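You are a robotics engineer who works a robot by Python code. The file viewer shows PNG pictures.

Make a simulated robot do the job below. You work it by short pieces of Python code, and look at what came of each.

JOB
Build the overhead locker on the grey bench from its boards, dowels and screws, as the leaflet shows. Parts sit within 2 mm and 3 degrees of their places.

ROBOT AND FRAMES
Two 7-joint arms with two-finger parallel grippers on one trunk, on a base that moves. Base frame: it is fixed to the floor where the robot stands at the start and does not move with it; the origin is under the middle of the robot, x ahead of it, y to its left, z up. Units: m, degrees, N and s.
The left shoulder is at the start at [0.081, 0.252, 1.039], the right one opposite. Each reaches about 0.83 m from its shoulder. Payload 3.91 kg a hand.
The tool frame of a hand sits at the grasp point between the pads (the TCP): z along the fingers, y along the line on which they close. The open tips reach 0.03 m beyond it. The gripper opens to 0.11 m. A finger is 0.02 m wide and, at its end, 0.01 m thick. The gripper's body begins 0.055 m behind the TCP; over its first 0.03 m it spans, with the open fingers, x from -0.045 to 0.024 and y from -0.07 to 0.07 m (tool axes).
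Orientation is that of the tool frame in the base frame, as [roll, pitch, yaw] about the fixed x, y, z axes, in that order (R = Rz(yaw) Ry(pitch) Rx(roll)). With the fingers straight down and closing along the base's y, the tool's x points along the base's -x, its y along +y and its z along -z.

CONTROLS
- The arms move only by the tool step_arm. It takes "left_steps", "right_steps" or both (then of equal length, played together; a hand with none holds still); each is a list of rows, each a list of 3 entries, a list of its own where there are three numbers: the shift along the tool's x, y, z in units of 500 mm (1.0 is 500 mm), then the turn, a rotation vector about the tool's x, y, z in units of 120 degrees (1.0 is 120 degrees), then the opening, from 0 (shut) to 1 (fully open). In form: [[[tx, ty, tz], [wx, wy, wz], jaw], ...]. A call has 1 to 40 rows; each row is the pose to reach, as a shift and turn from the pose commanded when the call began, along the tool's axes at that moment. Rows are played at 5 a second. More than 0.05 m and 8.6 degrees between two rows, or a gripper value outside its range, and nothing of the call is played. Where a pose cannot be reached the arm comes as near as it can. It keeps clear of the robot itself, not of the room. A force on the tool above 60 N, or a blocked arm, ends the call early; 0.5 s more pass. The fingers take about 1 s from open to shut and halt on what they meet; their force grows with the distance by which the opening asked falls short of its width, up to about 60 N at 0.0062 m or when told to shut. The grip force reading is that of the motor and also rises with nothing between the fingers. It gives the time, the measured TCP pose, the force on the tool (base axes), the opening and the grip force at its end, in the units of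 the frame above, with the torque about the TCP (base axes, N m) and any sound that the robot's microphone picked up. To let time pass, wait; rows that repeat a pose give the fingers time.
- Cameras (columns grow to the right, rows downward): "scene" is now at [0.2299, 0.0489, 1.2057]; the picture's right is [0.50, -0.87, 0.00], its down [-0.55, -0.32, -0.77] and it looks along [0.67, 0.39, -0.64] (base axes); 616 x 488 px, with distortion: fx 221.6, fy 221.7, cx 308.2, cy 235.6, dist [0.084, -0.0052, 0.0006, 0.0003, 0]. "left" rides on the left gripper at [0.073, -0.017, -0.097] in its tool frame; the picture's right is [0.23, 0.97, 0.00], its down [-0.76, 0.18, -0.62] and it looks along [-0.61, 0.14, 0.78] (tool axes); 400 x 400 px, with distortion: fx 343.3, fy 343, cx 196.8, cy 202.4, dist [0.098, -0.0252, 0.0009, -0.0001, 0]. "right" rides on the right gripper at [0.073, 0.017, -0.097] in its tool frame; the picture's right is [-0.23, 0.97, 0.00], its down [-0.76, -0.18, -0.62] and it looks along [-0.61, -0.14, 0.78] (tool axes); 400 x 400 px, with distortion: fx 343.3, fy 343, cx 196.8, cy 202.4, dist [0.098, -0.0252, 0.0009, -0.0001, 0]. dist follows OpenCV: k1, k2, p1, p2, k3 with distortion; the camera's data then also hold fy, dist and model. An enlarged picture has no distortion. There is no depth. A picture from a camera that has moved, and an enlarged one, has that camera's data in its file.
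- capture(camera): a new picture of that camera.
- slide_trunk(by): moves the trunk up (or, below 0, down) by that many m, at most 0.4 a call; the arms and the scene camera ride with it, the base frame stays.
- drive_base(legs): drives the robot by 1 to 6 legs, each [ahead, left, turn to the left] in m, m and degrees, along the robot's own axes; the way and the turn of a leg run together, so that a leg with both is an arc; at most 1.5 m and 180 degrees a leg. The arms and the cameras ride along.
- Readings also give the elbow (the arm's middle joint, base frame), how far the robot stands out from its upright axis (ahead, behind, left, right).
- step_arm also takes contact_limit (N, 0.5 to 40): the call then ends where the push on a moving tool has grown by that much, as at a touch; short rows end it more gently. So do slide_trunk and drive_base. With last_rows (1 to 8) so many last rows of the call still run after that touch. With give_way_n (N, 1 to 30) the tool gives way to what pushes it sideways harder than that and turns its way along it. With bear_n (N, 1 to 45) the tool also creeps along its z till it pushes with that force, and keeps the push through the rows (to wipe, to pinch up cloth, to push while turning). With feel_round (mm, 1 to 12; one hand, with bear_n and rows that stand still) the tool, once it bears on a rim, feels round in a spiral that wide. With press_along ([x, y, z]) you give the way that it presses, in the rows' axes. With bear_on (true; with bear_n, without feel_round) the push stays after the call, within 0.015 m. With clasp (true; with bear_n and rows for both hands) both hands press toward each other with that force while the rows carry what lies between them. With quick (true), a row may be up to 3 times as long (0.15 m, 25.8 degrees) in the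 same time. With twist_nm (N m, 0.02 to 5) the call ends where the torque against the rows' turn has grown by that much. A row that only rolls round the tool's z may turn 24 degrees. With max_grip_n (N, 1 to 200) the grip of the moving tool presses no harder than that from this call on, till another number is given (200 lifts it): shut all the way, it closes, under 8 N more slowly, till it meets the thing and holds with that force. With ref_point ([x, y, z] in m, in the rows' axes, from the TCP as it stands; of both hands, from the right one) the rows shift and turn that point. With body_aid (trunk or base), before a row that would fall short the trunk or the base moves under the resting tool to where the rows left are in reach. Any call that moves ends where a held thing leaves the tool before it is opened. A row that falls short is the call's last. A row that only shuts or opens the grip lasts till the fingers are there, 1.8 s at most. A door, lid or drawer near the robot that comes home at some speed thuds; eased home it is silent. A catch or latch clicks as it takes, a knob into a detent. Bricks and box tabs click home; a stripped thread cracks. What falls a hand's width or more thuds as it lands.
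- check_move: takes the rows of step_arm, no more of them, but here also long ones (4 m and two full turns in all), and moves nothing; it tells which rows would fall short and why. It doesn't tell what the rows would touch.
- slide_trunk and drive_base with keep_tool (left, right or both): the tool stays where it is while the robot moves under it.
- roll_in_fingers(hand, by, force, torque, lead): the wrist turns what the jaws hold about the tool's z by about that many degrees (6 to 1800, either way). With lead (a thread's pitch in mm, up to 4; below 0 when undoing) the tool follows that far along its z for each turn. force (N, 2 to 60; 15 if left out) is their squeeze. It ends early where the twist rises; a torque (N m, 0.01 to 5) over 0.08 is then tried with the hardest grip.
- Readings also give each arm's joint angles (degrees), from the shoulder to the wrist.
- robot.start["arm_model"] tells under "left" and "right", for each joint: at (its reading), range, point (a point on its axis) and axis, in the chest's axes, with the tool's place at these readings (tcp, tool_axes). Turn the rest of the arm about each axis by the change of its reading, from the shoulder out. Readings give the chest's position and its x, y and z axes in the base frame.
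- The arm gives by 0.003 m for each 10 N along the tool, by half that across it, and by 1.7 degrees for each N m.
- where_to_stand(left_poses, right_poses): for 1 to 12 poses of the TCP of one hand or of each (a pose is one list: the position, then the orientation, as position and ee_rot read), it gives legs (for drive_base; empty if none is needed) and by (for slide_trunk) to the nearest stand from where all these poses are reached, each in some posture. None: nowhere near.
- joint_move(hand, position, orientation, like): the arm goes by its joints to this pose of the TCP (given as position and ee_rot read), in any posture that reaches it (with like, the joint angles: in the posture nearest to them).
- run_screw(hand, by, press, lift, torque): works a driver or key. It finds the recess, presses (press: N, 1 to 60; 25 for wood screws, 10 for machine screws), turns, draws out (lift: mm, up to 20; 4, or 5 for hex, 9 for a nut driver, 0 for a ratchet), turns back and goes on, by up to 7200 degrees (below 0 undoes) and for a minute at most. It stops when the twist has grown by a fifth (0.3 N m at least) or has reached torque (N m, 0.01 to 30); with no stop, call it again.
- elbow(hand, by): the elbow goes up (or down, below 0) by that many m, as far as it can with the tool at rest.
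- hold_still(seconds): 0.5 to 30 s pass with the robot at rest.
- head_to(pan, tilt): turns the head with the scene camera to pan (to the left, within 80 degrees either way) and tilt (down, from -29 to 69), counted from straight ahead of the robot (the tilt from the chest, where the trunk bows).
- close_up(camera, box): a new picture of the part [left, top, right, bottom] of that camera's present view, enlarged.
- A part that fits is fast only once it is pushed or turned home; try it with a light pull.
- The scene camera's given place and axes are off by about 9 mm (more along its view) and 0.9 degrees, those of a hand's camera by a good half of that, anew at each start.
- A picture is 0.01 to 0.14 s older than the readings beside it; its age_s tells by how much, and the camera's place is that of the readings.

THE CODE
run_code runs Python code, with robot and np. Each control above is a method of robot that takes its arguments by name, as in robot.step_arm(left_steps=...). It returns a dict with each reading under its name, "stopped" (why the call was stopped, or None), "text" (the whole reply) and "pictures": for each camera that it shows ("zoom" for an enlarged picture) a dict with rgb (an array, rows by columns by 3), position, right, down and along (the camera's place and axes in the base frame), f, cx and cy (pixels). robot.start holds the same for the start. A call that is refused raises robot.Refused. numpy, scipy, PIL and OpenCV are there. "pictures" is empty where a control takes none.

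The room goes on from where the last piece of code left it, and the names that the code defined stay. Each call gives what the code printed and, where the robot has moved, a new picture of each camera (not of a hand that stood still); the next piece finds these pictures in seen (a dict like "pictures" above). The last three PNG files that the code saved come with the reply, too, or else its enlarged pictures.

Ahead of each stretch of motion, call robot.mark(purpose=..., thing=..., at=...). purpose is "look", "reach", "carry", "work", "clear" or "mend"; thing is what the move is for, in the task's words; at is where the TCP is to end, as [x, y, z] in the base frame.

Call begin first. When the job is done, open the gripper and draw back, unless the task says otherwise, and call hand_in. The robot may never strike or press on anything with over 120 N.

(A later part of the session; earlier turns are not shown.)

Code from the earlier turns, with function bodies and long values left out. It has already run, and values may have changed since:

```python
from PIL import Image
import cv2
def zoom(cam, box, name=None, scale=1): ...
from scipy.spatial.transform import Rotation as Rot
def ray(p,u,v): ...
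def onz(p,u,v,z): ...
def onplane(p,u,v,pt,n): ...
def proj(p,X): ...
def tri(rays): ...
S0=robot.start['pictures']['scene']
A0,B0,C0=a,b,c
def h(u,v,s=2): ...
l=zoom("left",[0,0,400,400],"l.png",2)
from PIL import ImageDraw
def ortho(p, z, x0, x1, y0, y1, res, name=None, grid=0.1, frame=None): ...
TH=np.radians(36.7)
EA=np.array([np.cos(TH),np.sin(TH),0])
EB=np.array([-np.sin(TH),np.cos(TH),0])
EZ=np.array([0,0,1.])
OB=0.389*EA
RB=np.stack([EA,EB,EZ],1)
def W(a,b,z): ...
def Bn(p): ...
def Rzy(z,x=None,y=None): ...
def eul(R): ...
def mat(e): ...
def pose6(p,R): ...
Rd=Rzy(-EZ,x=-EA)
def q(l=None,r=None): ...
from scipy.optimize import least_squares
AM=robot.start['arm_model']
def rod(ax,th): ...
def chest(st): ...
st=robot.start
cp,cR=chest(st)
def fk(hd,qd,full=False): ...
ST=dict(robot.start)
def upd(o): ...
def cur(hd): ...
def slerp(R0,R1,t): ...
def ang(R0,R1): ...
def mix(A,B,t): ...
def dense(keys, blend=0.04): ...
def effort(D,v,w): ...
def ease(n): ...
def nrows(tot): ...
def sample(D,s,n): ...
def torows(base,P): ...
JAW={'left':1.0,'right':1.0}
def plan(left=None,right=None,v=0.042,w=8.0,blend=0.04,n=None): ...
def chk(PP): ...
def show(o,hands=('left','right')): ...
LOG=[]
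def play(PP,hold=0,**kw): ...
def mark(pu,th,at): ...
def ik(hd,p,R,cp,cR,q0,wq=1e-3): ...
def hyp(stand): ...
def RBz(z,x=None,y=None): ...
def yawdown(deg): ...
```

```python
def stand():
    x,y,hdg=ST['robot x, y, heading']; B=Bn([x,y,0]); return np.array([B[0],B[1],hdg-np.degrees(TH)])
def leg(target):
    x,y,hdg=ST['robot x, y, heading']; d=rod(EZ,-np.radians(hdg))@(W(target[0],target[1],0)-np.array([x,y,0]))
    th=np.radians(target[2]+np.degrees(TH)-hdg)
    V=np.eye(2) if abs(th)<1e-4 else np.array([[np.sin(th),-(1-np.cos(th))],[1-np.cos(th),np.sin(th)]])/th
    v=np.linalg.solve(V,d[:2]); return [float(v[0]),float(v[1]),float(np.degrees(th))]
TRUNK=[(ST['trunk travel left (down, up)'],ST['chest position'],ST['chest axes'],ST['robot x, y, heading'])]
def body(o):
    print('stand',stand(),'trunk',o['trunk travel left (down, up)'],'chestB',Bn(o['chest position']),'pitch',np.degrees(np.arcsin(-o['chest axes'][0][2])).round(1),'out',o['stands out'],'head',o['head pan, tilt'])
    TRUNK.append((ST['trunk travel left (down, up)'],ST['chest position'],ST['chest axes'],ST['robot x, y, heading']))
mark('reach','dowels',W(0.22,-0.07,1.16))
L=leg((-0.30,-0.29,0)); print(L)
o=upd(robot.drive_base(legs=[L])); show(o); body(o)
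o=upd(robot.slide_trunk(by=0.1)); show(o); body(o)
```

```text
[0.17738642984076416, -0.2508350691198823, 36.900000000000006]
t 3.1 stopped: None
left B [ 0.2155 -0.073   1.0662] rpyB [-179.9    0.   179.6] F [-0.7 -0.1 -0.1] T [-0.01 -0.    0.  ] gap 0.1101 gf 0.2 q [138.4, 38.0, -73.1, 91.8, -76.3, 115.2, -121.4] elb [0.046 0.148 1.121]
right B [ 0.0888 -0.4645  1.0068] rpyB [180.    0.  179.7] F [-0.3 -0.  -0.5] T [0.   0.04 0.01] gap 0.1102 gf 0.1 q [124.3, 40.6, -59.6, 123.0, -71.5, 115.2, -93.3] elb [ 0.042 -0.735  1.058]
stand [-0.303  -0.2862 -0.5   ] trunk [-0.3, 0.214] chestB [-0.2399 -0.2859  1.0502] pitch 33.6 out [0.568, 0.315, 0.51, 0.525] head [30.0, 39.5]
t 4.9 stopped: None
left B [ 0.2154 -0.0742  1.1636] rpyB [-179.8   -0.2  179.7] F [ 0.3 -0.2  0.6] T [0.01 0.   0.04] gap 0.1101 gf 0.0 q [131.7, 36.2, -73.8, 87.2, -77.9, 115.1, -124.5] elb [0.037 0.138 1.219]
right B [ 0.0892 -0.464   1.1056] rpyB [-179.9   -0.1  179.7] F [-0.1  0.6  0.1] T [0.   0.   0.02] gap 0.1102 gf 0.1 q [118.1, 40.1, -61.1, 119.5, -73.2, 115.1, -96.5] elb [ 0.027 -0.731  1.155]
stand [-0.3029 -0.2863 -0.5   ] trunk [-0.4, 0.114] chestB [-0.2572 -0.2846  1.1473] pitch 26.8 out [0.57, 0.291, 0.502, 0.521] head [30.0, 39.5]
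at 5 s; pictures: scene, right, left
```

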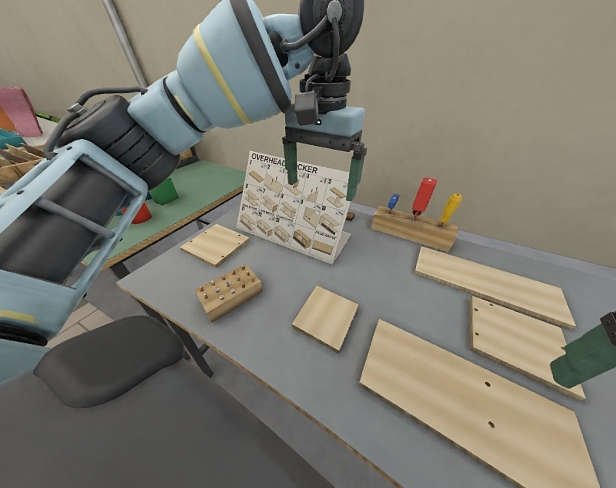

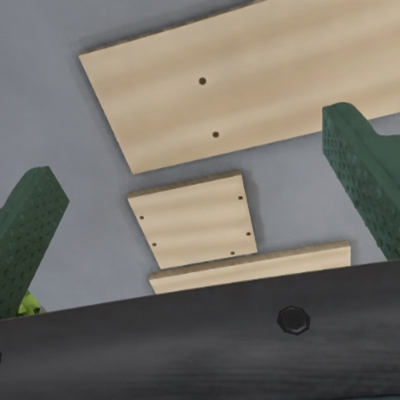

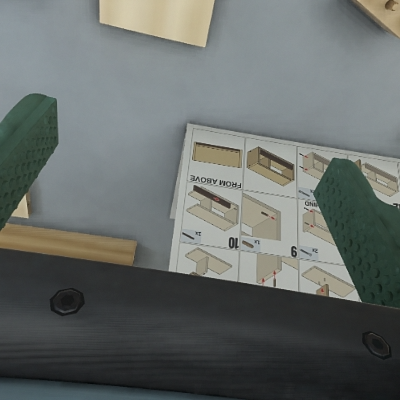

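```python
S1=seen['scene'];L1=seen['left'];R1=seen['right']
A1=zoom("scene",[232,145,312,235],"a.png",2)
B1=zoom("scene",[330,170,470,260],"b.png",2)
C1=zoom("scene",[170,215,290,325],"c.png",2)
```

```text
at 5 s; pictures: a.png, b.png, c.png
```

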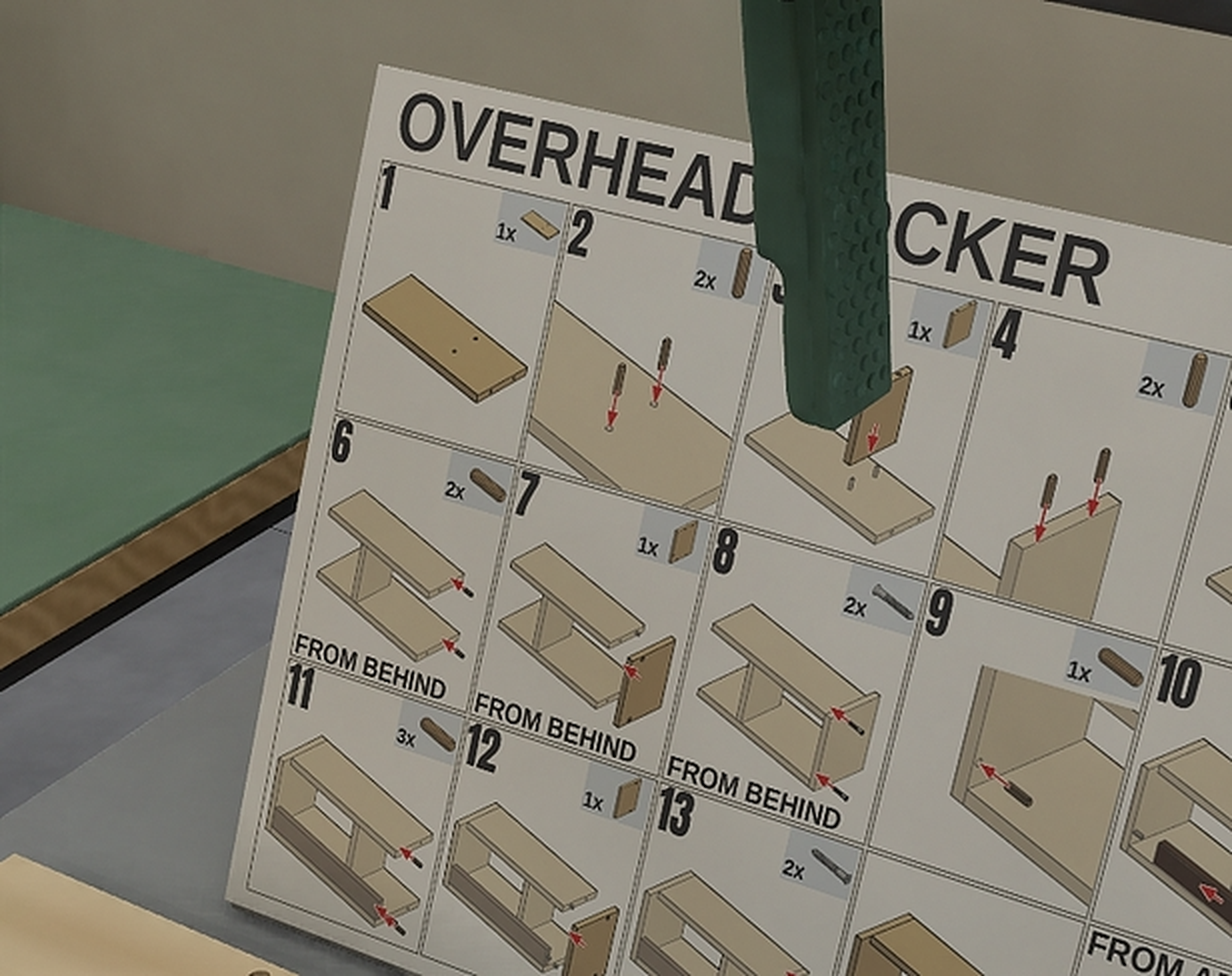

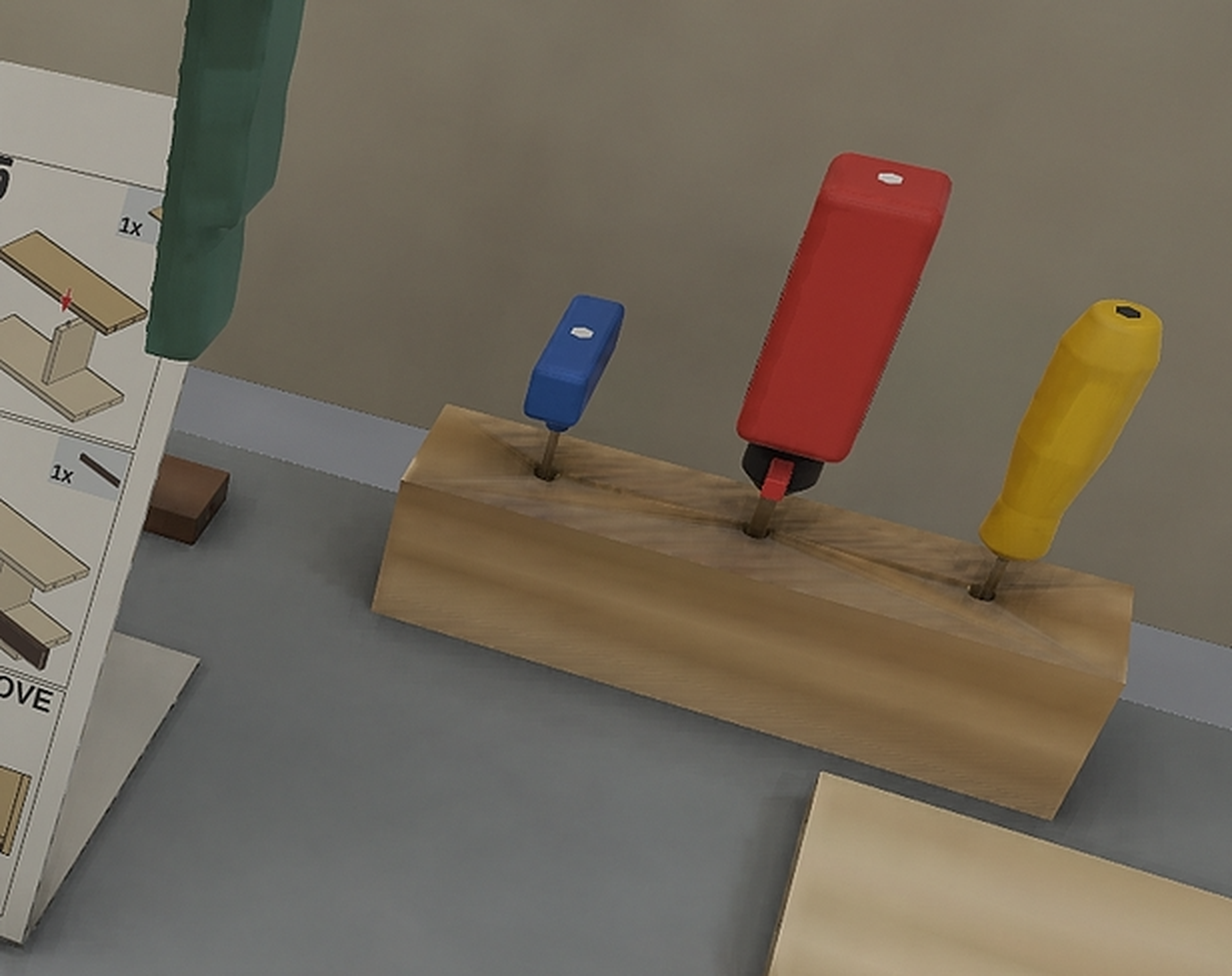

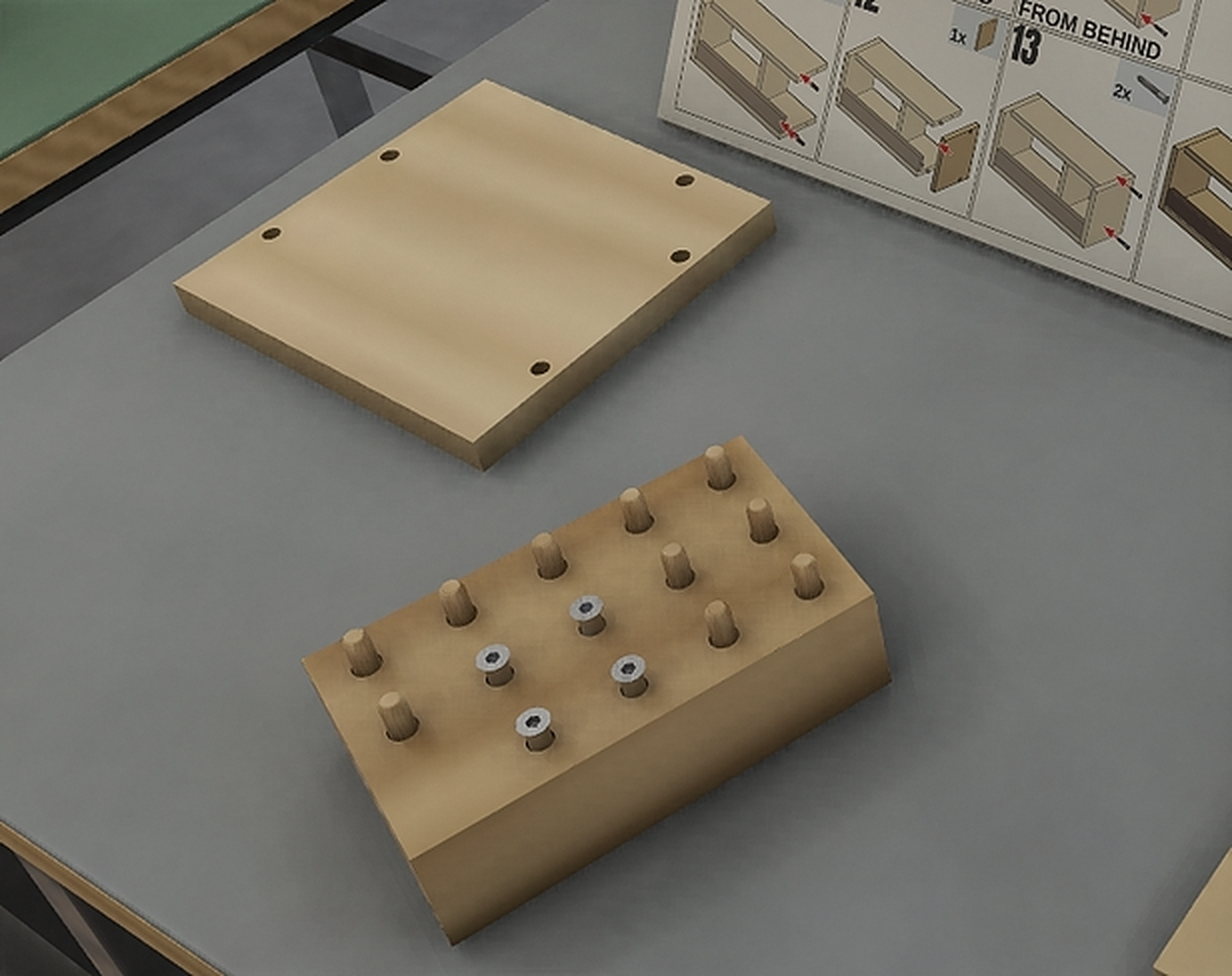

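```python
def ptsave(p,name,scale=2,pts=None,lines=None):
    im=Image.fromarray(p['rgb']); im=im.resize((int(im.width*scale),int(im.height*scale)),Image.LANCZOS)
    D=ImageDraw.Draw(im); f=lambda u:(u+0.5)*scale-0.5
    if pts is not None:
        for u,v in pts: D.line([(f(u)-5,f(v)),(f(u)+5,f(v))],fill=(255,0,0)); D.line([(f(u),f(v)-5),(f(u),f(v)+5)],fill=(255,0,0))
    if lines is not None:
        for l in lines: D.line([(f(u),f(v)) for u,v in l],fill=(0,255,0))
    im.save(name)
def tile(ps,name,cols=3,scale=1,pts=None):
    ims=[]
    for i,p in enumerate(ps):
        im=Image.fromarray(p['rgb']); im=im.resize((int(im.width*scale),int(im.height*scale)),Image.LANCZOS); D=ImageDraw.Draw(im)
        if pts is not None and pts[i] is not None:
            for u,v in np.atleast_2d(pts[i]):
                u=(u+.5)*scale-.5; v=(v+.5)*scale-.5
                D.line([(u-5,v),(u+5,v)],fill=(255,0,0)); D.line([(u,v-5),(u,v+5)],fill=(255,0,0))
        D.text((3,3),str(i),fill=(255,255,0)); ims.append(im)
    w=max(i.width for i in ims);hh=max(i.height for i in ims); rows=(len(ims)+cols-1)//cols
    T=Image.new('RGB',(w*cols,hh*rows))
    for i,im in enumerate(ims): T.paste(im,((i%cols)*w,(i//cols)*hh))
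    T.save(name)
D1=zoom("scene",[280,275,380,360],"a.png",2)
E1=zoom("scene",[350,300,616,488],"b.png",2)
F1=zoom("scene",[405,235,605,405])
RZ1=zoom("right",[70,20,270,220]);RZ2=zoom("right",[115,160,265,310]);RZ3=zoom("right",[240,200,380,340]);LZ1=zoom("left",[90,0,220,130])
tile([RZ1,RZ2,RZ3,LZ1,F1],"c.png",3)
for p in (D1,RZ1): print({k:v for k,v in p.items() if k!='rgb'})
```

```text
{'position': array([ 0.3698, -0.02  ,  1.3106]), 'right': array([ 0.9155, -0.4023, -0.0001]), 'down': array([-0.2559, -0.5822, -0.7717]), 'along': array([ 0.3104,  0.7065, -0.636 ]), 'f': 1313.7, 'cx': 180.8, 'cy': -230.8, 'age_s': 0.04}
{'position': array([ 0.5929, -0.1166,  1.2036]), 'right': array([-0.3927,  0.9197, -0.002 ]), 'down': array([0.7183, 0.3081, 0.6238]), 'along': array([ 0.5743,  0.2435, -0.7815]), 'f': 693.5, 'cx': 252.7, 'cy': 362.2, 'age_s': 0.042}
at 5 s; pictures: a.png, b.png, c.png
```

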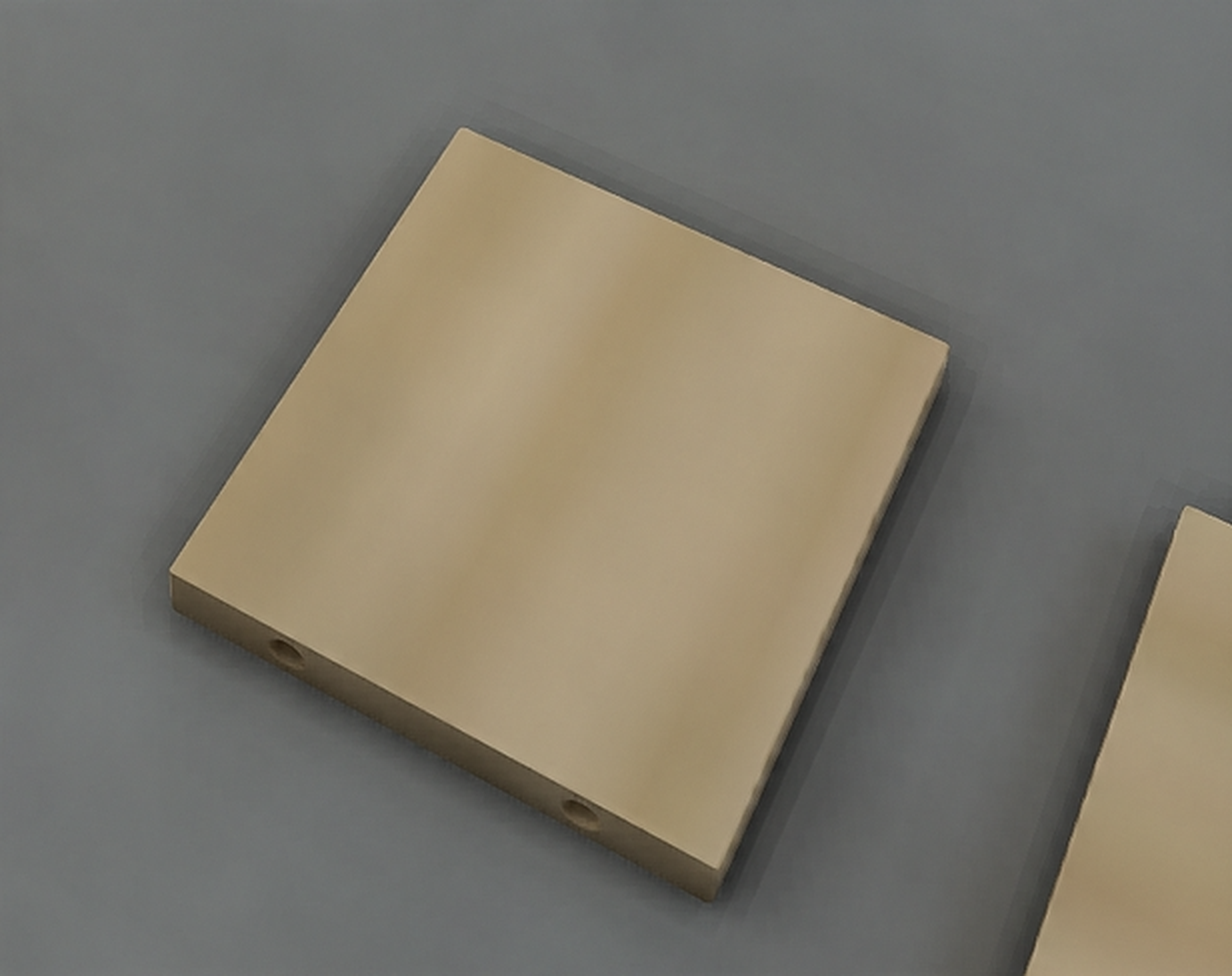

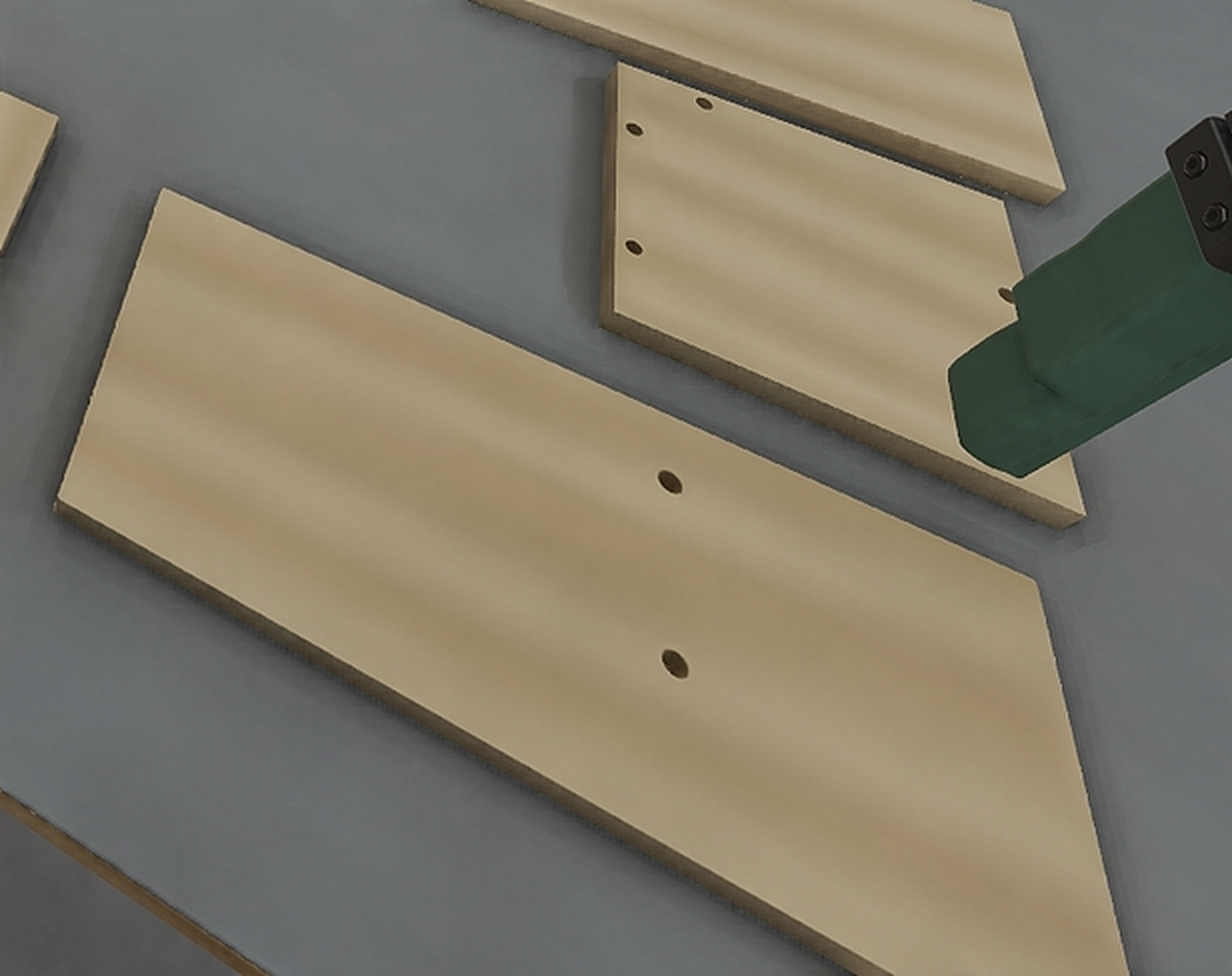

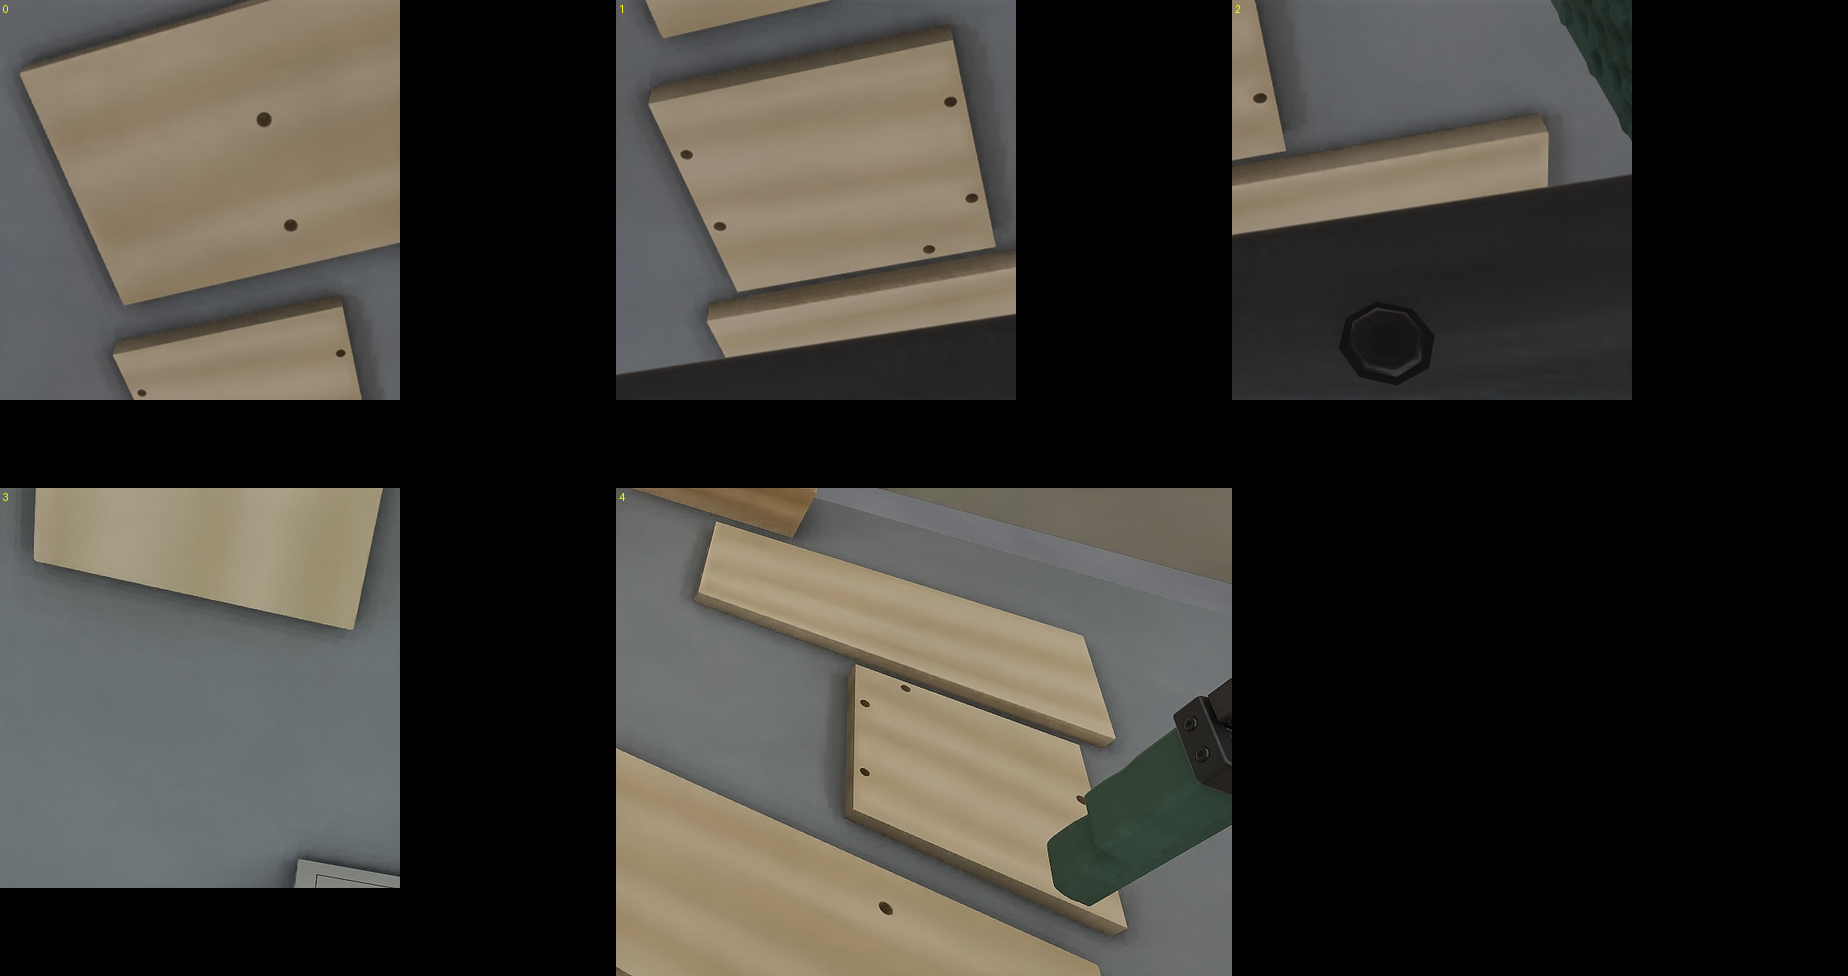

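```python
from scipy.ndimage import map_coordinates, gaussian_filter, label
CAL={c:np.zeros(6) for c in('scene','left','right')}
def corr(p,cam,d=None,e=None):
    d=CAL[cam] if d is None else d
    A=np.stack([p['right'],p['down'],p['along']],1).astype(float); U,_,Vt=np.linalg.svd(A); A=U@Vt
    pos=np.array(p['position'])+A@d[:3]; A2=A@Rot.from_rotvec(d[3:]).as_matrix()
    if e is not None: pos=pos+e[:3]; A2=Rot.from_rotvec(e[3:]).as_matrix()@A2
    q=dict(p); q.update(position=pos,right=A2[:,0],down=A2[:,1],along=A2[:,2]); return q
def projf(p,X):
    Q=np.atleast_2d(X)-p['position']; cz=Q@p['along']; x=Q@p['right']/cz; y=Q@p['down']/cz
    d=p.get('dist',None)
    if d is not None:
        r2=x*x+y*y; k1,k2,p1,p2,k3=d; rad=1+k1*r2+k2*r2**2+k3*r2**3
        x,y=x*rad+2*p1*x*y+p2*(r2+2*x*x), y*rad+p1*(r2+2*y*y)+2*p2*x*y
    return np.stack([x*p['f']+p['cx'],y*p.get('fy',p['f'])+p['cy']],1)
def chan(p,w=(1,0,0)): return p['rgb'].astype(float)@np.array(w,float)
def edgepts(G,u0,u1,hw=4,pol=0,n=25,thr=4):
    # sub-pixel edge along the segment u0-u1 ; normal = left of direction (in picture: rotate +90)
    u0=np.array(u0,float);u1=np.array(u1,float); d=(u1-u0)/np.linalg.norm(u1-u0); nn=np.array([-d[1],d[0]])
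    s=np.arange(-hw,hw+.01,.25); out=[]
    for t in np.linspace(0,1,n):
        c=u0+(u1-u0)*t
        if not(hw<c[0]<G.shape[1]-1-hw and hw<c[1]<G.shape[0]-1-hw): continue
        pr=np.mean([map_coordinates(G,((c+k*d)[None]+s[:,None]*nn)[:,::-1].T,order=1) for k in(-1.5,-.5,.5,1.5)],0)
        g=np.gradient(gaussian_filter(pr,2.5),s); g=np.abs(g) if pol==0 else g*pol
        i=np.argmax(g)
        if i in(0,len(s)-1) or g[i]<thr: continue
        den=g[i-1]-2*g[i]+g[i+1]; off=0.5*(g[i-1]-g[i+1])/den if den<0 else 0
        out.append(c+(s[i]+off*.25)*nn)
    return np.array(out)
def fitline(P):
    P=np.array(P); k=np.ones(len(P),bool)
    for it in range(4):
        c=P[k].mean(0); d=np.linalg.svd(P[k]-c)[2][0]; r=(P-c)@np.array([-d[1],d[0]])
        k=np.abs(r)<max(0.3,2.5*1.48*np.median(np.abs(r)))
    return c,d,r[k].std()
def isect(l1,l2):
    t=np.linalg.solve(np.stack([l1[1],-l2[1]],1),l2[0]-l1[0]); return l1[0]+t[0]*l1[1]
def blob(p,uv,r,dark=True,w=(1,0,0),frac=0.5,full=False):
    G=chan(p,w); G=G if dark else -G
    u,v=int(round(uv[0])),int(round(uv[1])); R=int(r*2+3)
    x0,y0=max(0,u-R),max(0,v-R); P=G[y0:v+R+1,x0:u+R+1]
    k=4; P=cv2.resize(P,None,fx=k,fy=k,interpolation=cv2.INTER_CUBIC)
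    yy,xx=np.mgrid[:P.shape[0],:P.shape[1]]; xx=(xx+.5)/k-.5+x0; yy=(yy+.5)/k-.5+y0
    rr=np.hypot(xx-uv[0],yy-uv[1]); lo=np.percentile(P[rr<r*.7],30); hi=np.percentile(P[(rr>r*1.2)&(rr<r*2)],60)
    lab,n=label(P<lo+(hi-lo)*frac); ids=lab[rr<r*.7]; ids=ids[ids>0]; m=(lab==np.bincount(ids).argmax())
    cs,_=cv2.findContours(m.astype(np.uint8),cv2.RETR_EXTERNAL,cv2.CHAIN_APPROX_NONE); c=max(cs,key=len)[:,0].astype(np.float32)
    (cx,cy),(A,B),an=cv2.fitEllipse(c); ce=np.array([(cx+.5)/k-.5+x0,(cy+.5)/k-.5+y0])
    return (ce,(A+1)/k,(B+1)/k,an) if full else ce
def H2(d): return {k:np.array(h(*v)) for k,v in d.items()}
def H1(d): return {k:np.array(v,float) for k,v in d.items()}
OBS=[
('scene','s0',A0,H2({'dFL':(78,392),'dFR':(307,373),'dNR':(356,572),'dNL':(82,599),'bFL':(416,380),'bFR':(984,331),'bNR':(1194,547),'bNL':(505,623),'hbf':(812,383),'hbn':(883,477),'rFL':(619,166),'rFR':(845,152),'rNR':(978,289),'rNL':(722,307),'hrr':(678,168),'hrbd':(655,200),'hrbs':(703,266),'hrtd':(877,198),'hrts':(928,250),'tFL':(373,76),'tFR':(777,54),'tNR':(860,133)})),
('scene','s0',B0,H2({'lFR':(706,151),'lNR':(524,454),'hlr':(598,169),'hlbd':(641,224),'hlbs':(553,367)})),
('scene','s1',D1,H2({'dFL':(462,128),'dFR':(948,345),'dNR':(717,870),'dNL':(171,571),'bFL':(1186,506)})),
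('scene','s1',E1,H2({'bFL':(163,188),'bNL':(58,497),'bFR':(1037,580),'hbf':(670,482),'hbn':(675,663),'rFL':(618,62),'rFR':(1003,200),'rNR':(1085,515),'rNL':(614,313),'hrr':(704,104),'hrbd':(634,129),'hrbs':(633,247),'tNR':(1065,188),'tFR':(1010,13)})),
('scene','s1',F1,H1({'tFL':(101,34),'tNL':(82,106),'tFR':(467,148),'tNR':(499,251)})),
('scene','s1',C1,H2({'lFL':(486,80),'lFR':(770,201),'lNR':(474,442),'lNL':(174,286),'hlr':(684,180),'hlbd':(680,256),'hlbs':(540,368),'hltd':(389,156),'hlts':(271,233)})),
('right','r1',RZ1,H1({'bNR':(21,73),'bFR':(124,304),'hbn':(264,119),'hbf':(290,225)})),
('right','r1',RZ2,H1({'rNR':(33,104),'rNL':(336,40),'rFL':(379,246),'rFR':(122,292),'hrts':(70,155),'hrtd':(104,226),'hrbs':(334,101),'hrbd':(356,198),'hrr':(313,249),'tNR':(92,321)})),
('right','r1',RZ3,H1({'tNL':(316,131)})),
('left','l1',LZ1,H1({'dFR':(34,72),'dFL':(353,142)})),
('left','l0',l,H2({'dFL':(620,175),'dFR':(396,267),'dNR':(273,22),'bFL':(295,288),'bNL':(124,6),'rNL':(76,444),'hrbs':(98,483)})),
]
for cam,vid,p,d in OBS:
    for k in d:
        if k[0]=='h':
            try:
                e=blob(p,d[k],0.004*p['f']/0.55,full=True)
                if np.linalg.norm(e[0]-d[k])<1.5: d[k]=e[0]
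                else: print('skip',k,vid,e)
            except Exception as ex: print(k,ex)
PT={}
for cam,vid,p,d in OBS:
    for k in d: PT.setdefault(k,onz(p,*d[k],0.785))
FLAT=lambda k: k[0] in 'hdbrlt'
def BA(OBS,extra=None,verbose=True,sp=0.0003,sr=0.0006,spx=0.4):
    names=sorted({k for _,_,_,d in OBS for k in d}); vids=sorted({v for _,v,_,_ in OBS}); cams=['scene','left','right']
    x0=np.concatenate([np.concatenate([CAL[c] for c in cams]),[ZT],np.concatenate([PT[k] for k in names]),np.zeros(6*len(vids))])
    ix={k:i for i,k in enumerate(names)}; n0=19; n1=n0+3*len(names)
    pri={'scene':[.005,.005,.008,.009,.009,.009],'left':[.003,.003,.004,.005,.005,.005],'right':[.003,.003,.004,.005,.005,.005]}
    def f(x,det=False):
        P=x[n0:n1].reshape(-1,3); E=x[n1:].reshape(-1,6); r=[]; dd=[]
        for cam,vid,p,d in OBS:
            c=cams.index(cam); q=corr(p,cam,x[6*c:6*c+6],E[vids.index(vid)])
            e=projf(q,P[[ix[k] for k in d]])-np.array(list(d.values())); r.append(e.ravel()/(spx*max(1,p['f']/1000))); dd.append((vid,dict(zip(d,e.round(1).tolist()))))
        if det: return dd
        r.append(np.array([(P[ix[k],2]-x[18])/0.0001 for k in names if FLAT(k)]))
        r.append((E/np.array([sp]*3+[sr]*3)).ravel())
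        r.append(np.concatenate([x[6*i:6*i+6]/pri[c] for i,c in enumerate(cams)]))
        if extra: r.append(extra({k:P[ix[k]] for k in names},{c:x[6*i:6*i+6] for i,c in enumerate(cams)},x[18]))
        return np.concatenate(r)
    s=least_squares(f,x0,x_scale=1e-3,loss='soft_l1',f_scale=2,max_nfev=30)
    x=s.x; cov=np.linalg.pinv(s.jac.T@s.jac); sd=np.sqrt(np.diag(cov))
    for i,c in enumerate(cams):
        CAL[c]=x[6*i:6*i+6].copy(); print(c,(CAL[c][:3]*1e3).round(2),np.degrees(CAL[c][3:]).round(3),'sd',(sd[6*i:6*i+3]*1e3).round(2),np.degrees(sd[6*i+3:6*i+6]).round(3))
    print('ZT',x[18],sd[18],'cost',s.cost,len(s.fun))
    for k in names: PT[k]=x[n0+3*ix[k]:n0+3*ix[k]+3].copy()
    globals()['ZT']=x[18]; globals()['VE']=dict(zip(vids,x[n1:].reshape(-1,6)))
    if verbose:
        for v,d in f(x,True): print(v,{k:e for k,e in d.items() if max(map(abs,e))>0.9})
        print({v:((e[:3]*1e3).round(2).tolist(),np.degrees(e[3:]).round(2).tolist()) for v,e in VE.items()})
ZT=0.785
BA(OBS)
for k in sorted(PT): print(k,Bn(PT[k]))
```

```text
scene [ -3.37  -6.11 -24.36] [ 0.17  -0.124 -0.657] sd [1.36 2.16 2.3 ] [0.07  0.154 0.13 ]
left [-0.64  0.91  4.62] [ 0.108 -0.137  0.031] sd [1.58 1.98 2.35] [0.18  0.206 0.172]
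right [ 6.76 -0.45  2.74] [ 0.698 -0.064 -0.05 ] sd [2.23 2.01 2.38] [0.155 0.166 0.166]
ZT 0.7930083554257114 0.0032703266208942866 cost 72.36342792566714 246
s0 {'rFR': [-2.2, -0.4], 'rNL': [-1.0, 0.0]}
s0 {}
s1 {}
s1 {'rNL': [0.2, -1.0]}
s1 {'tNL': [0.2, -1.2], 'tNR': [-0.3, -1.1]}
s1 {}
r1 {}
r1 {}
r1 {}
l1 {}
l0 {'bNL': [-1.1, 0.2], 'rNL': [-2.3, -0.8]}
{'l0': ([-0.15, 0.1, 0.03], [0.01, 0.02, 0.0]), 'l1': ([0.21, 0.02, -0.05], [0.0, -0.02, -0.0]), 'r1': ([-0.01, 0.04, -0.01], [-0.0, 0.01, -0.0]), 's0': ([0.26, -0.13, -0.11], [-0.02, -0.01, -0.01]), 's1': ([-0.31, -0.04, 0.14], [0.01, 0.02, 0.01])}
bFL [ 0.2496 -0.2447  0.793 ]
bFR [ 0.2572 -0.5933  0.793 ]
bNL [ 0.0898 -0.2476  0.793 ]
bNR [ 0.0969 -0.5959  0.793 ]
dFL [ 0.2594 -0.0551  0.793 ]
dFR [ 0.2616 -0.1845  0.793 ]
dNL [ 0.122  -0.0575  0.793 ]
dNR [ 0.1236 -0.1867  0.793 ]
hbf [ 0.2246 -0.4674  0.793 ]
hbn [ 0.1542 -0.4689  0.793 ]
hlbd [0.2829 0.2792 0.793 ]
hlbs [0.2076 0.2794 0.793 ]
hlr [0.3201 0.3121 0.793 ]
hltd [0.268  0.4336 0.793 ]
hlts [0.2078 0.4337 0.793 ]
hrbd [ 0.4099 -0.4516  0.793 ]
hrbs [ 0.3346 -0.4526  0.793 ]
hrr [ 0.4476 -0.4843  0.793 ]
hrtd [ 0.3974 -0.6072  0.793 ]
hrts [ 0.3371 -0.608   0.793 ]
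lFL [0.3279 0.4402 0.793 ]
lFR [0.3278 0.2708 0.793 ]
lNL [0.1669 0.4397 0.793 ]
lNR [0.1675 0.271  0.793 ]
rFL [ 0.4546 -0.4431  0.793 ]
rFR [ 0.4582 -0.6143  0.793 ]
rNL [ 0.2944 -0.4452  0.793 ]
rNR [ 0.2971 -0.616   0.793 ]
tFL [ 0.6043 -0.2932  0.793 ]
tFR [ 0.6106 -0.6414  0.793 ]
tNL [ 0.4736 -0.2948  0.793 ]
tNR [ 0.4818 -0.643   0.793 ]
at 5 s; pictures: none, as the robot has not moved
```

```python
names=['D00','D01','D02','D03','D04','D10','S11','S12','D13','D14','S21','S22','D23','D24','K0','K1','K2','K3']
c1=[(354,634),(452,585),(543,540),(632,495),(716,452),(390,698),(492,659),(587,609),(674,549),(760,504),(533,722),(628,668),(718,607),(805,561),(303,660),(741,436),(875,594),(413,860)]
b0=[(549,621),(632,532),(706,454),(774,380),(833,315),(640,645),(724,566),(792,484),(852,398),(911,333),(811,587),(875,503),(932,416),(987,347),(491,685),(838,302),(1059,349),(759,757)]
def cs(p,cam='scene',vid=None): return corr(p,cam,None,VE.get(vid))
for n,u,v in zip(names,c1,b0):
    X,e=tri([ray(cs(C1,vid='s1'),*h(*u)),ray(cs(B0,vid='s0'),*h(*v))]); PT[n]=X; print(n,Bn(X),round(e[0]*1e3,2))
ZB=ZT-0.016
print('edge',[Bn(onz(cs(S1),*u,ZB)) for u in[(117,283),(300,410),(400,484)]],[Bn(onz(cs(S0),*u,ZB)) for u in[(180,378),(610,333)]])
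print('rail',[Bn(onz(cs(B1),*h(*u),z)) for u,z in[((230,473),ZB+.014),((195,517),ZB+.014),((192,545),ZB),((165,455),ZB+.014)]])
print('leaflet',[Bn(onz(cs(B1),*h(*u),ZB)) for u in[(200,660),(22,944)]],Bn(onz(cs(A1),*h(226,905),ZB)))
print('rack',[Bn(onz(cs(B1),*h(*u),ZB)) for u in[(373,610),(1053,820)]])
print('leaf top',Bn(tri([ray(cs(S1),322,167),ray(cs(S0),270,131)])[0]), Bn(onplane(cs(A1),*h(378,66),W(0,0.30,0),EB)))
for nm,u,v in[('blue',(582,332),(173,251)),('bluehole',(546,474),(178,350)),('redhole',(757,532),(305,345)),('yelhole',(982,595),(427,339))]:
    X,e=tri([ray(cs(B1),*h(*u)),ray(cs(C0),*h(*v))]);print(nm,Bn(X),e[0])
X=tri([ray(cs(B1),*h(757,532)),ray(cs(C0),*h(305,345))])[0]
print('redtop',Bn(onplane(cs(B1),*h(890,178),X,EA)))
```

```text
D00 [0.0698 0.1992 0.836 ] 0.08
D01 [0.0983 0.1885 0.8359] 0.06
D02 [0.1257 0.1774 0.8361] 0.02
D03 [0.1538 0.1661 0.8369] 0.01
D04 [0.1831 0.157  0.8353] 0.02
D10 [0.0586 0.1694 0.8374] 0.12
S11 [0.0863 0.159  0.8318] 0.02
S12 [0.1159 0.1499 0.8298] 0.21
D13 [0.1442 0.1385 0.8362] 0.09
D14 [0.1733 0.1287 0.8343] 0.5
S21 [0.076  0.1305 0.8322] 0.04
S22 [0.105  0.1211 0.8313] 0.04
D23 [0.1337 0.1101 0.8363] 0.07
D24 [0.1616 0.0992 0.8364] 0.16
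K0 [0.0606 0.2179 0.8209] 0.16
K1 [0.2007 0.1648 0.8233] 0.24
K2 [0.1706 0.0805 0.8224] 0.29
K3 [0.0296 0.1323 0.8223] 0.27
edge [array([-0.0133,  0.4719,  0.777 ]), array([-0.0078, -0.163 ,  0.777 ]), array([-0.0011, -0.3481,  0.777 ])] [array([-0.01  ,  0.1075,  0.777 ]), array([ 0.0001, -0.7078,  0.777 ])]
rail [array([ 0.6889, -0.014 ,  0.791 ]), array([ 0.646 , -0.0133,  0.791 ]), array([ 0.6437, -0.0146,  0.777 ]), array([0.6876, 0.0186, 0.791 ])]
leaflet [array([ 0.5652, -0.0495,  0.777 ]), array([ 0.3741, -0.0547,  0.777 ])] [0.3586 0.3678 0.777 ]
rack [array([ 0.6383, -0.103 ,  0.777 ]), array([ 0.6427, -0.379 ,  0.777 ])]
leaf top [ 0.2588 -0.0623  1.1344] [0.4349 0.3    1.0754]
blue [ 0.6818 -0.1517  0.9114] 0.0001682085385554718
bluehole [ 0.6766 -0.1536  0.8458] 0.0006382562117684354
redhole [ 0.6772 -0.2403  0.8459] 0.00030515793562891475
yelhole [ 0.6773 -0.3253  0.8465] 0.0007447138491203316
redtop [ 0.6772 -0.2409  1.0033]
at 5 s; pictures: none, as the robot has not moved
```

```python
def chk(PP):
    kw={}
    for hd,P in PP.items():
        if len(P)>40: P=[P[i] for i in np.round(np.linspace(0,len(P)-1,40)).astype(int)]
        kw[hd+'_steps']=torows(cur(hd),P)
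    try: o=robot.check_move(**kw); return o['text'].replace('; with body_aid the robot looks for a place from which the rows are in reach','').replace(' (1 is at the shoulder)','')
    except robot.Refused as e: return 'refused '+str(e)
rpark=(W(0.17,-0.68,1.0),yawdown(70))
print(chk(plan(left=[(W(0.16,0.10,0.96),yawdown(0)),(W(0.16,0.10,0.855),yawdown(-25)),(W(0.16,0.10,0.90),yawdown(-25)),(W(0.2246,-0.467,0.88),yawdown(-25)),(W(0.2246,-0.467,0.83),yawdown(-25))],right=[rpark+(1,0.0),(None,None),(None,None)])))
for hd,sg in(('right',-1),('right',1),('left',1),('left',-1)):
  for dg in (0,20,35):
    zz=np.array([np.cos(np.radians(dg)),np.sin(np.radians(dg))*(1 if hd=='right' else -1),0]); 
    Rg=RBz(zz,x=[0,sg,0]); Rm=RBz(zz+[0,0,-1],x=[0,sg,0])
    print(hd,sg,dg,chk(plan(**{hd:[(W(-0.05,-0.12 if hd=='left' else -0.25,0.95),Rm),(W(-0.09,-0.12,0.785),Rg),(W(-0.03,-0.12,0.785),Rg)]})))
```

```text
left hand would fall short: row 24, 25, 26, 27 (row 24: the arm would meet the robot's body; short by 0.004 m and 0.0 degrees; no clear posture reaches the last pose from here; it does with the base 0.0 m ahead and -0.1 to the left; it does with the tool turned by [6.0, -29.0, 0.0] degrees about the base axes)
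right hand would fall short: row 18, 19, 20, 21, 22, 23, 24, 25, 26, 27 (row 18: joint 7 at its end; short by 0.009 m and 3.0 degrees; another posture of the arm reaches the last pose)
right -1 0 right hand would fall short: row 9, 10, 11, 12, 13, 14, 15, 16, 17, 18, 19, 20, 21, 22 (row 9: the arm would meet the robot's body; short by 0.019 m and 6.0 degrees; no clear posture reaches the last pose from here; it does with the base 0.0 m ahead and 0.1 to the left; it does with the tool turned by [-13.0, 17.0, 21.0] degrees about the base axes)
right -1 20 right hand would fall short: row 9, 10, 11, 12, 13, 14, 15, 16, 17, 18, 19, 20, 21, 22, 23 (row 9: the arm would meet the robot's body; short by 0.019 m and 7.0 degrees; another posture of the arm reaches the last pose)
right -1 35 right hand would fall short: row 9, 10, 11, 12, 13, 14, 15, 16, 17, 18, 19, 20, 21, 22, 23 (row 9: joint 4 at its end; short by 0.023 m and 8.0 degrees; another posture of the arm reaches the last pose)
right 1 0 right hand would fall short: row 8, 9, 10, 11, 12, 13, 14, 15, 16, 17, 18, 19, 20, 21, 22 (row 8: joint 4 at its end; short by 0.018 m and 6.0 degrees; no clear posture reaches the last pose from here; it does with the base -0.141 m ahead and 0.141 to the left and the trunk moved by -0.15)
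right 1 20 right hand would fall short: row 7, 8, 9, 10, 11, 12, 13, 14, 15, 16, 17, 18, 19, 20, 21 (row 7: joint 4 at its end; short by 0.004 m and 1.0 degrees; no clear posture reaches the last pose from here; it does with the base -0.071 m ahead and 0.071 to the left and the trunk moved by -0.15; it does with the tool turned by [-18.0, 12.0, 21.0] degrees about the base axes)
right 1 35 right hand would fall short: row 8, 9, 10, 11, 12, 13, 14, 15, 16, 17, 18, 19, 20, 21 (row 8: joint 4 at its end; short by 0.027 m and 8.0 degrees; the last pose is in reach with the trunk moved by -0.15 m)
left 1 0 left hand would fall short: row 9, 10, 11, 12, 13, 14, 15, 16, 17, 18, 19, 20, 21 (row 9: joint 4 at its end; short by 0.027 m and 7.0 degrees; another posture of the arm reaches the last pose)
left 1 20 left hand would fall short: row 9, 10, 11, 12, 13, 14, 15, 16, 17, 18, 19, 20, 21, 22 (row 9: joint 4 at its end; short by 0.027 m and 8.0 degrees; another posture of the arm reaches the last pose)
left 1 35 left hand would fall short: row 9, 10, 11, 12, 13, 14, 15, 16, 17, 18, 19, 20, 21, 22, 23 (row 9: joint 4 at its end; short by 0.024 m and 7.0 degrees; another posture of the arm reaches the last pose)
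left -1 0 left hand would fall short: row 9, 10, 11, 12, 13, 14, 15, 16, 17, 18, 19, 20, 21, 22 (row 9: joint 4 at its end; short by 0.027 m and 7.0 degrees; another posture of the arm reaches the last pose)
left -1 20 left hand would fall short: row 8, 9, 10, 11, 12, 13, 14, 15, 16, 17, 18, 19, 20, 21 (row 8: joint 4 at its end; short by 0.006 m and 1.0 degrees; another posture of the arm reaches the last pose)
left -1 35 left hand would fall short: row 9, 10, 11, 12, 13, 14, 15, 16, 17, 18, 19, 20, 21 (row 9: joint 4 at its end; short by 0.032 m and 8.0 degrees; another posture of the arm reaches the last pose)
at 5 s; pictures: scene
```

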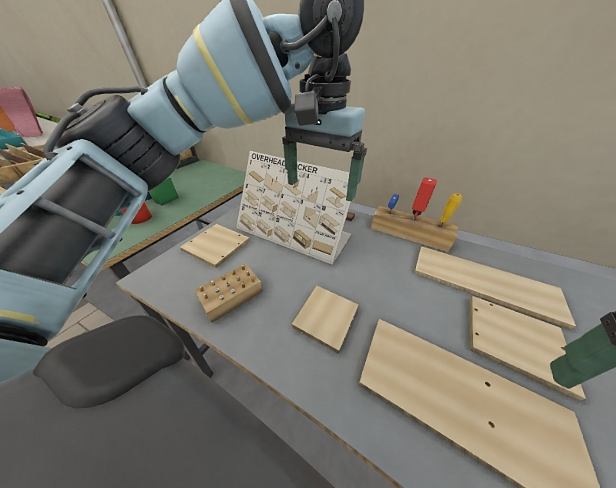

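```python
for q4 in (144,135,120,90,45,2):
    p,R,pts,axs=fk('left',[0,0,0,q4,0,0,0],True); print(q4,np.linalg.norm(pts[5]-pts[1]).round(3),end='; ')
print()
def hk(H,keys): return [H(k[0],k[1])+tuple(k[2:]) for k in keys]
def chkk(hd,keys,H=None,**kw):
    if H: keys=hk(H,keys)
    PP=plan(**{hd:keys},**kw); t=chk(PP); P=PP[hd]
    import re
    if len(P)>40: P=[P[i] for i in np.round(np.linspace(0,len(P)-1,40)).astype(int)]
    m=re.search(r'\(row (\d+):',t)
    if m:
        r=P[int(m.group(1))-1]; j=np.argmin([np.linalg.norm(k[0]-r[0])+ang(k[1],r[1])*.003 for k in keys])
        t=re.sub(r'row (\d+)(, \d+)*, (\d+) \(',r'rows \1..\3 of %d ('%len(P),t)+' [near key %d]'%j
    return t
for stand_ in [(-0.30,-0.40,0),(-0.34,-0.42,0),(-0.38,-0.44,0),(-0.34,-0.42,-15),(-0.34,-0.38,-15)]:
    H=hyp(stand_); print('STAND',stand_)
    park=(W(0.17,-0.75,1.0),yawdown(40))
    print(' dowel',chk(plan(left=hk(H,[(W(0.16,0.10,0.96),yawdown(0)),(W(0.16,0.10,0.855),yawdown(0)),(W(0.16,0.10,0.90),yawdown(0)),(W(0.2246,-0.467,0.88),yawdown(0)),(W(0.2246,-0.467,0.83),yawdown(0)),(W(0.2246,-0.467,0.99),yawdown(0))]),right=hk(H,[park]))))
    for sg in (-1,1):
        Rg=RBz([1,0,0],x=[0,sg,0])
        print(' edge',sg,chkk('left',[(W(0.28,-0.12,0.85),yawdown(0)),(W(0.09,-0.12,0.81),yawdown(0)),(W(0.05,-0.10,0.86),slerp(yawdown(0),Rg,.2)),(W(-0.1,-0.08,0.81),slerp(yawdown(0),Rg,.7)),(W(-0.1,-0.12,0.785),Rg),(W(-0.03,-0.12,0.785),Rg)],H))
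```

```text
144 0.256; 135 0.301; 120 0.373; 90 0.495; 45 0.614; 2 0.641; 
STAND (-0.3, -0.4, 0)
 dowel right hand would fall short: row 29, 30, 31 (row 29: joint 7 at its end; short by 0.003 m and 1.0 degrees; another posture of the arm reaches the last pose)
 edge -1 left hand would fall short: rows 17..31 of 31 (row 17: joint 4 at its end; short by 0.003 m and 1.0 degrees; another posture of the arm reaches the last pose) [near key 2]
 edge 1 left hand would fall short: rows 17..31 of 31 (row 17: joint 4 at its end; short by 0.014 m and 6.0 degrees; another posture of the arm reaches the last pose) [near key 2]
STAND (-0.34, -0.42, 0)
 dowel right hand would fall short: row 30, 31, 32 (row 30: joint 7 at its end; short by 0.007 m and 1.0 degrees; another posture of the arm reaches the last pose)
 edge -1 left hand would fall short: rows 22..31 of 31 (row 22: joint 3, 4, 5 at its end; short by 0.021 m and 8.0 degrees; another posture of the arm reaches the last pose) [near key 3]
 edge 1 left hand would fall short: rows 18..31 of 31 (row 18: joint 4 at its end; short by 0.006 m and 2.0 degrees; another posture of the arm reaches the last pose) [near key 2]
STAND (-0.38, -0.44, 0)
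 dowel left hand would fall short: row 11, 12, 13 (row 11: joint 7 at its end; short by 0.017 m and 0.0 degrees; another posture of the arm reaches the last pose)
right hand would fall short: row 29, 30, 31, 32 (row 29: joint 7 at its end; short by 0.006 m and 1.0 degrees; another posture of the arm reaches the last pose)
 edge -1 left hand would fall short: rows 22..31 of 31 (row 22: joint 3, 5 at its end; short by 0.007 m and 3.0 degrees; another posture of the arm reaches the last pose) [near key 3]
 edge 1 left hand would fall short: rows 20..31 of 31 (row 20: joint 4 at its end; short by 0.01 m and 4.0 degrees; another posture of the arm reaches the last pose) [near key 2]
STAND (-0.34, -0.42, -15)
 dowel right hand would fall short: row 30, 31, 32, 33, 34, 35 (row 30: joint 7 at its end; short by 0.004 m and 1.0 degrees; another posture of the arm reaches the last pose)
 edge -1 left hand would fall short: rows 19..32 of 32 (row 19: joint 4 at its end; short by 0.013 m and 5.0 degrees; another posture of the arm reaches the last pose) [near key 2]
 edge 1 left hand would fall short: rows 18..32 of 32 (row 18: joint 4 at its end; short by 0.018 m and 8.0 degrees; another posture of the arm reaches the last pose) [near key 2]
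STAND (-0.34, -0.38, -15)
 dowel right hand would fall short: row 28, 29, 30, 31, 32, 33, 34 (row 28: joint 7 at its end; short by 0.009 m and 2.0 degrees; another posture of the arm reaches the last pose)
 edge -1 left hand would fall short: rows 18..32 of 32 (row 18: joint 4 at its end; short by 0.016 m and 7.0 degrees; another posture of the arm reaches the last pose) [near key 2]
 edge 1 left hand would fall short: rows 17..32 of 32 (row 17: joint 4 at its end; short by 0.009 m and 3.0 degrees; another posture of the arm reaches the last pose) [near key 2]
at 5 s; pictures: scene
```

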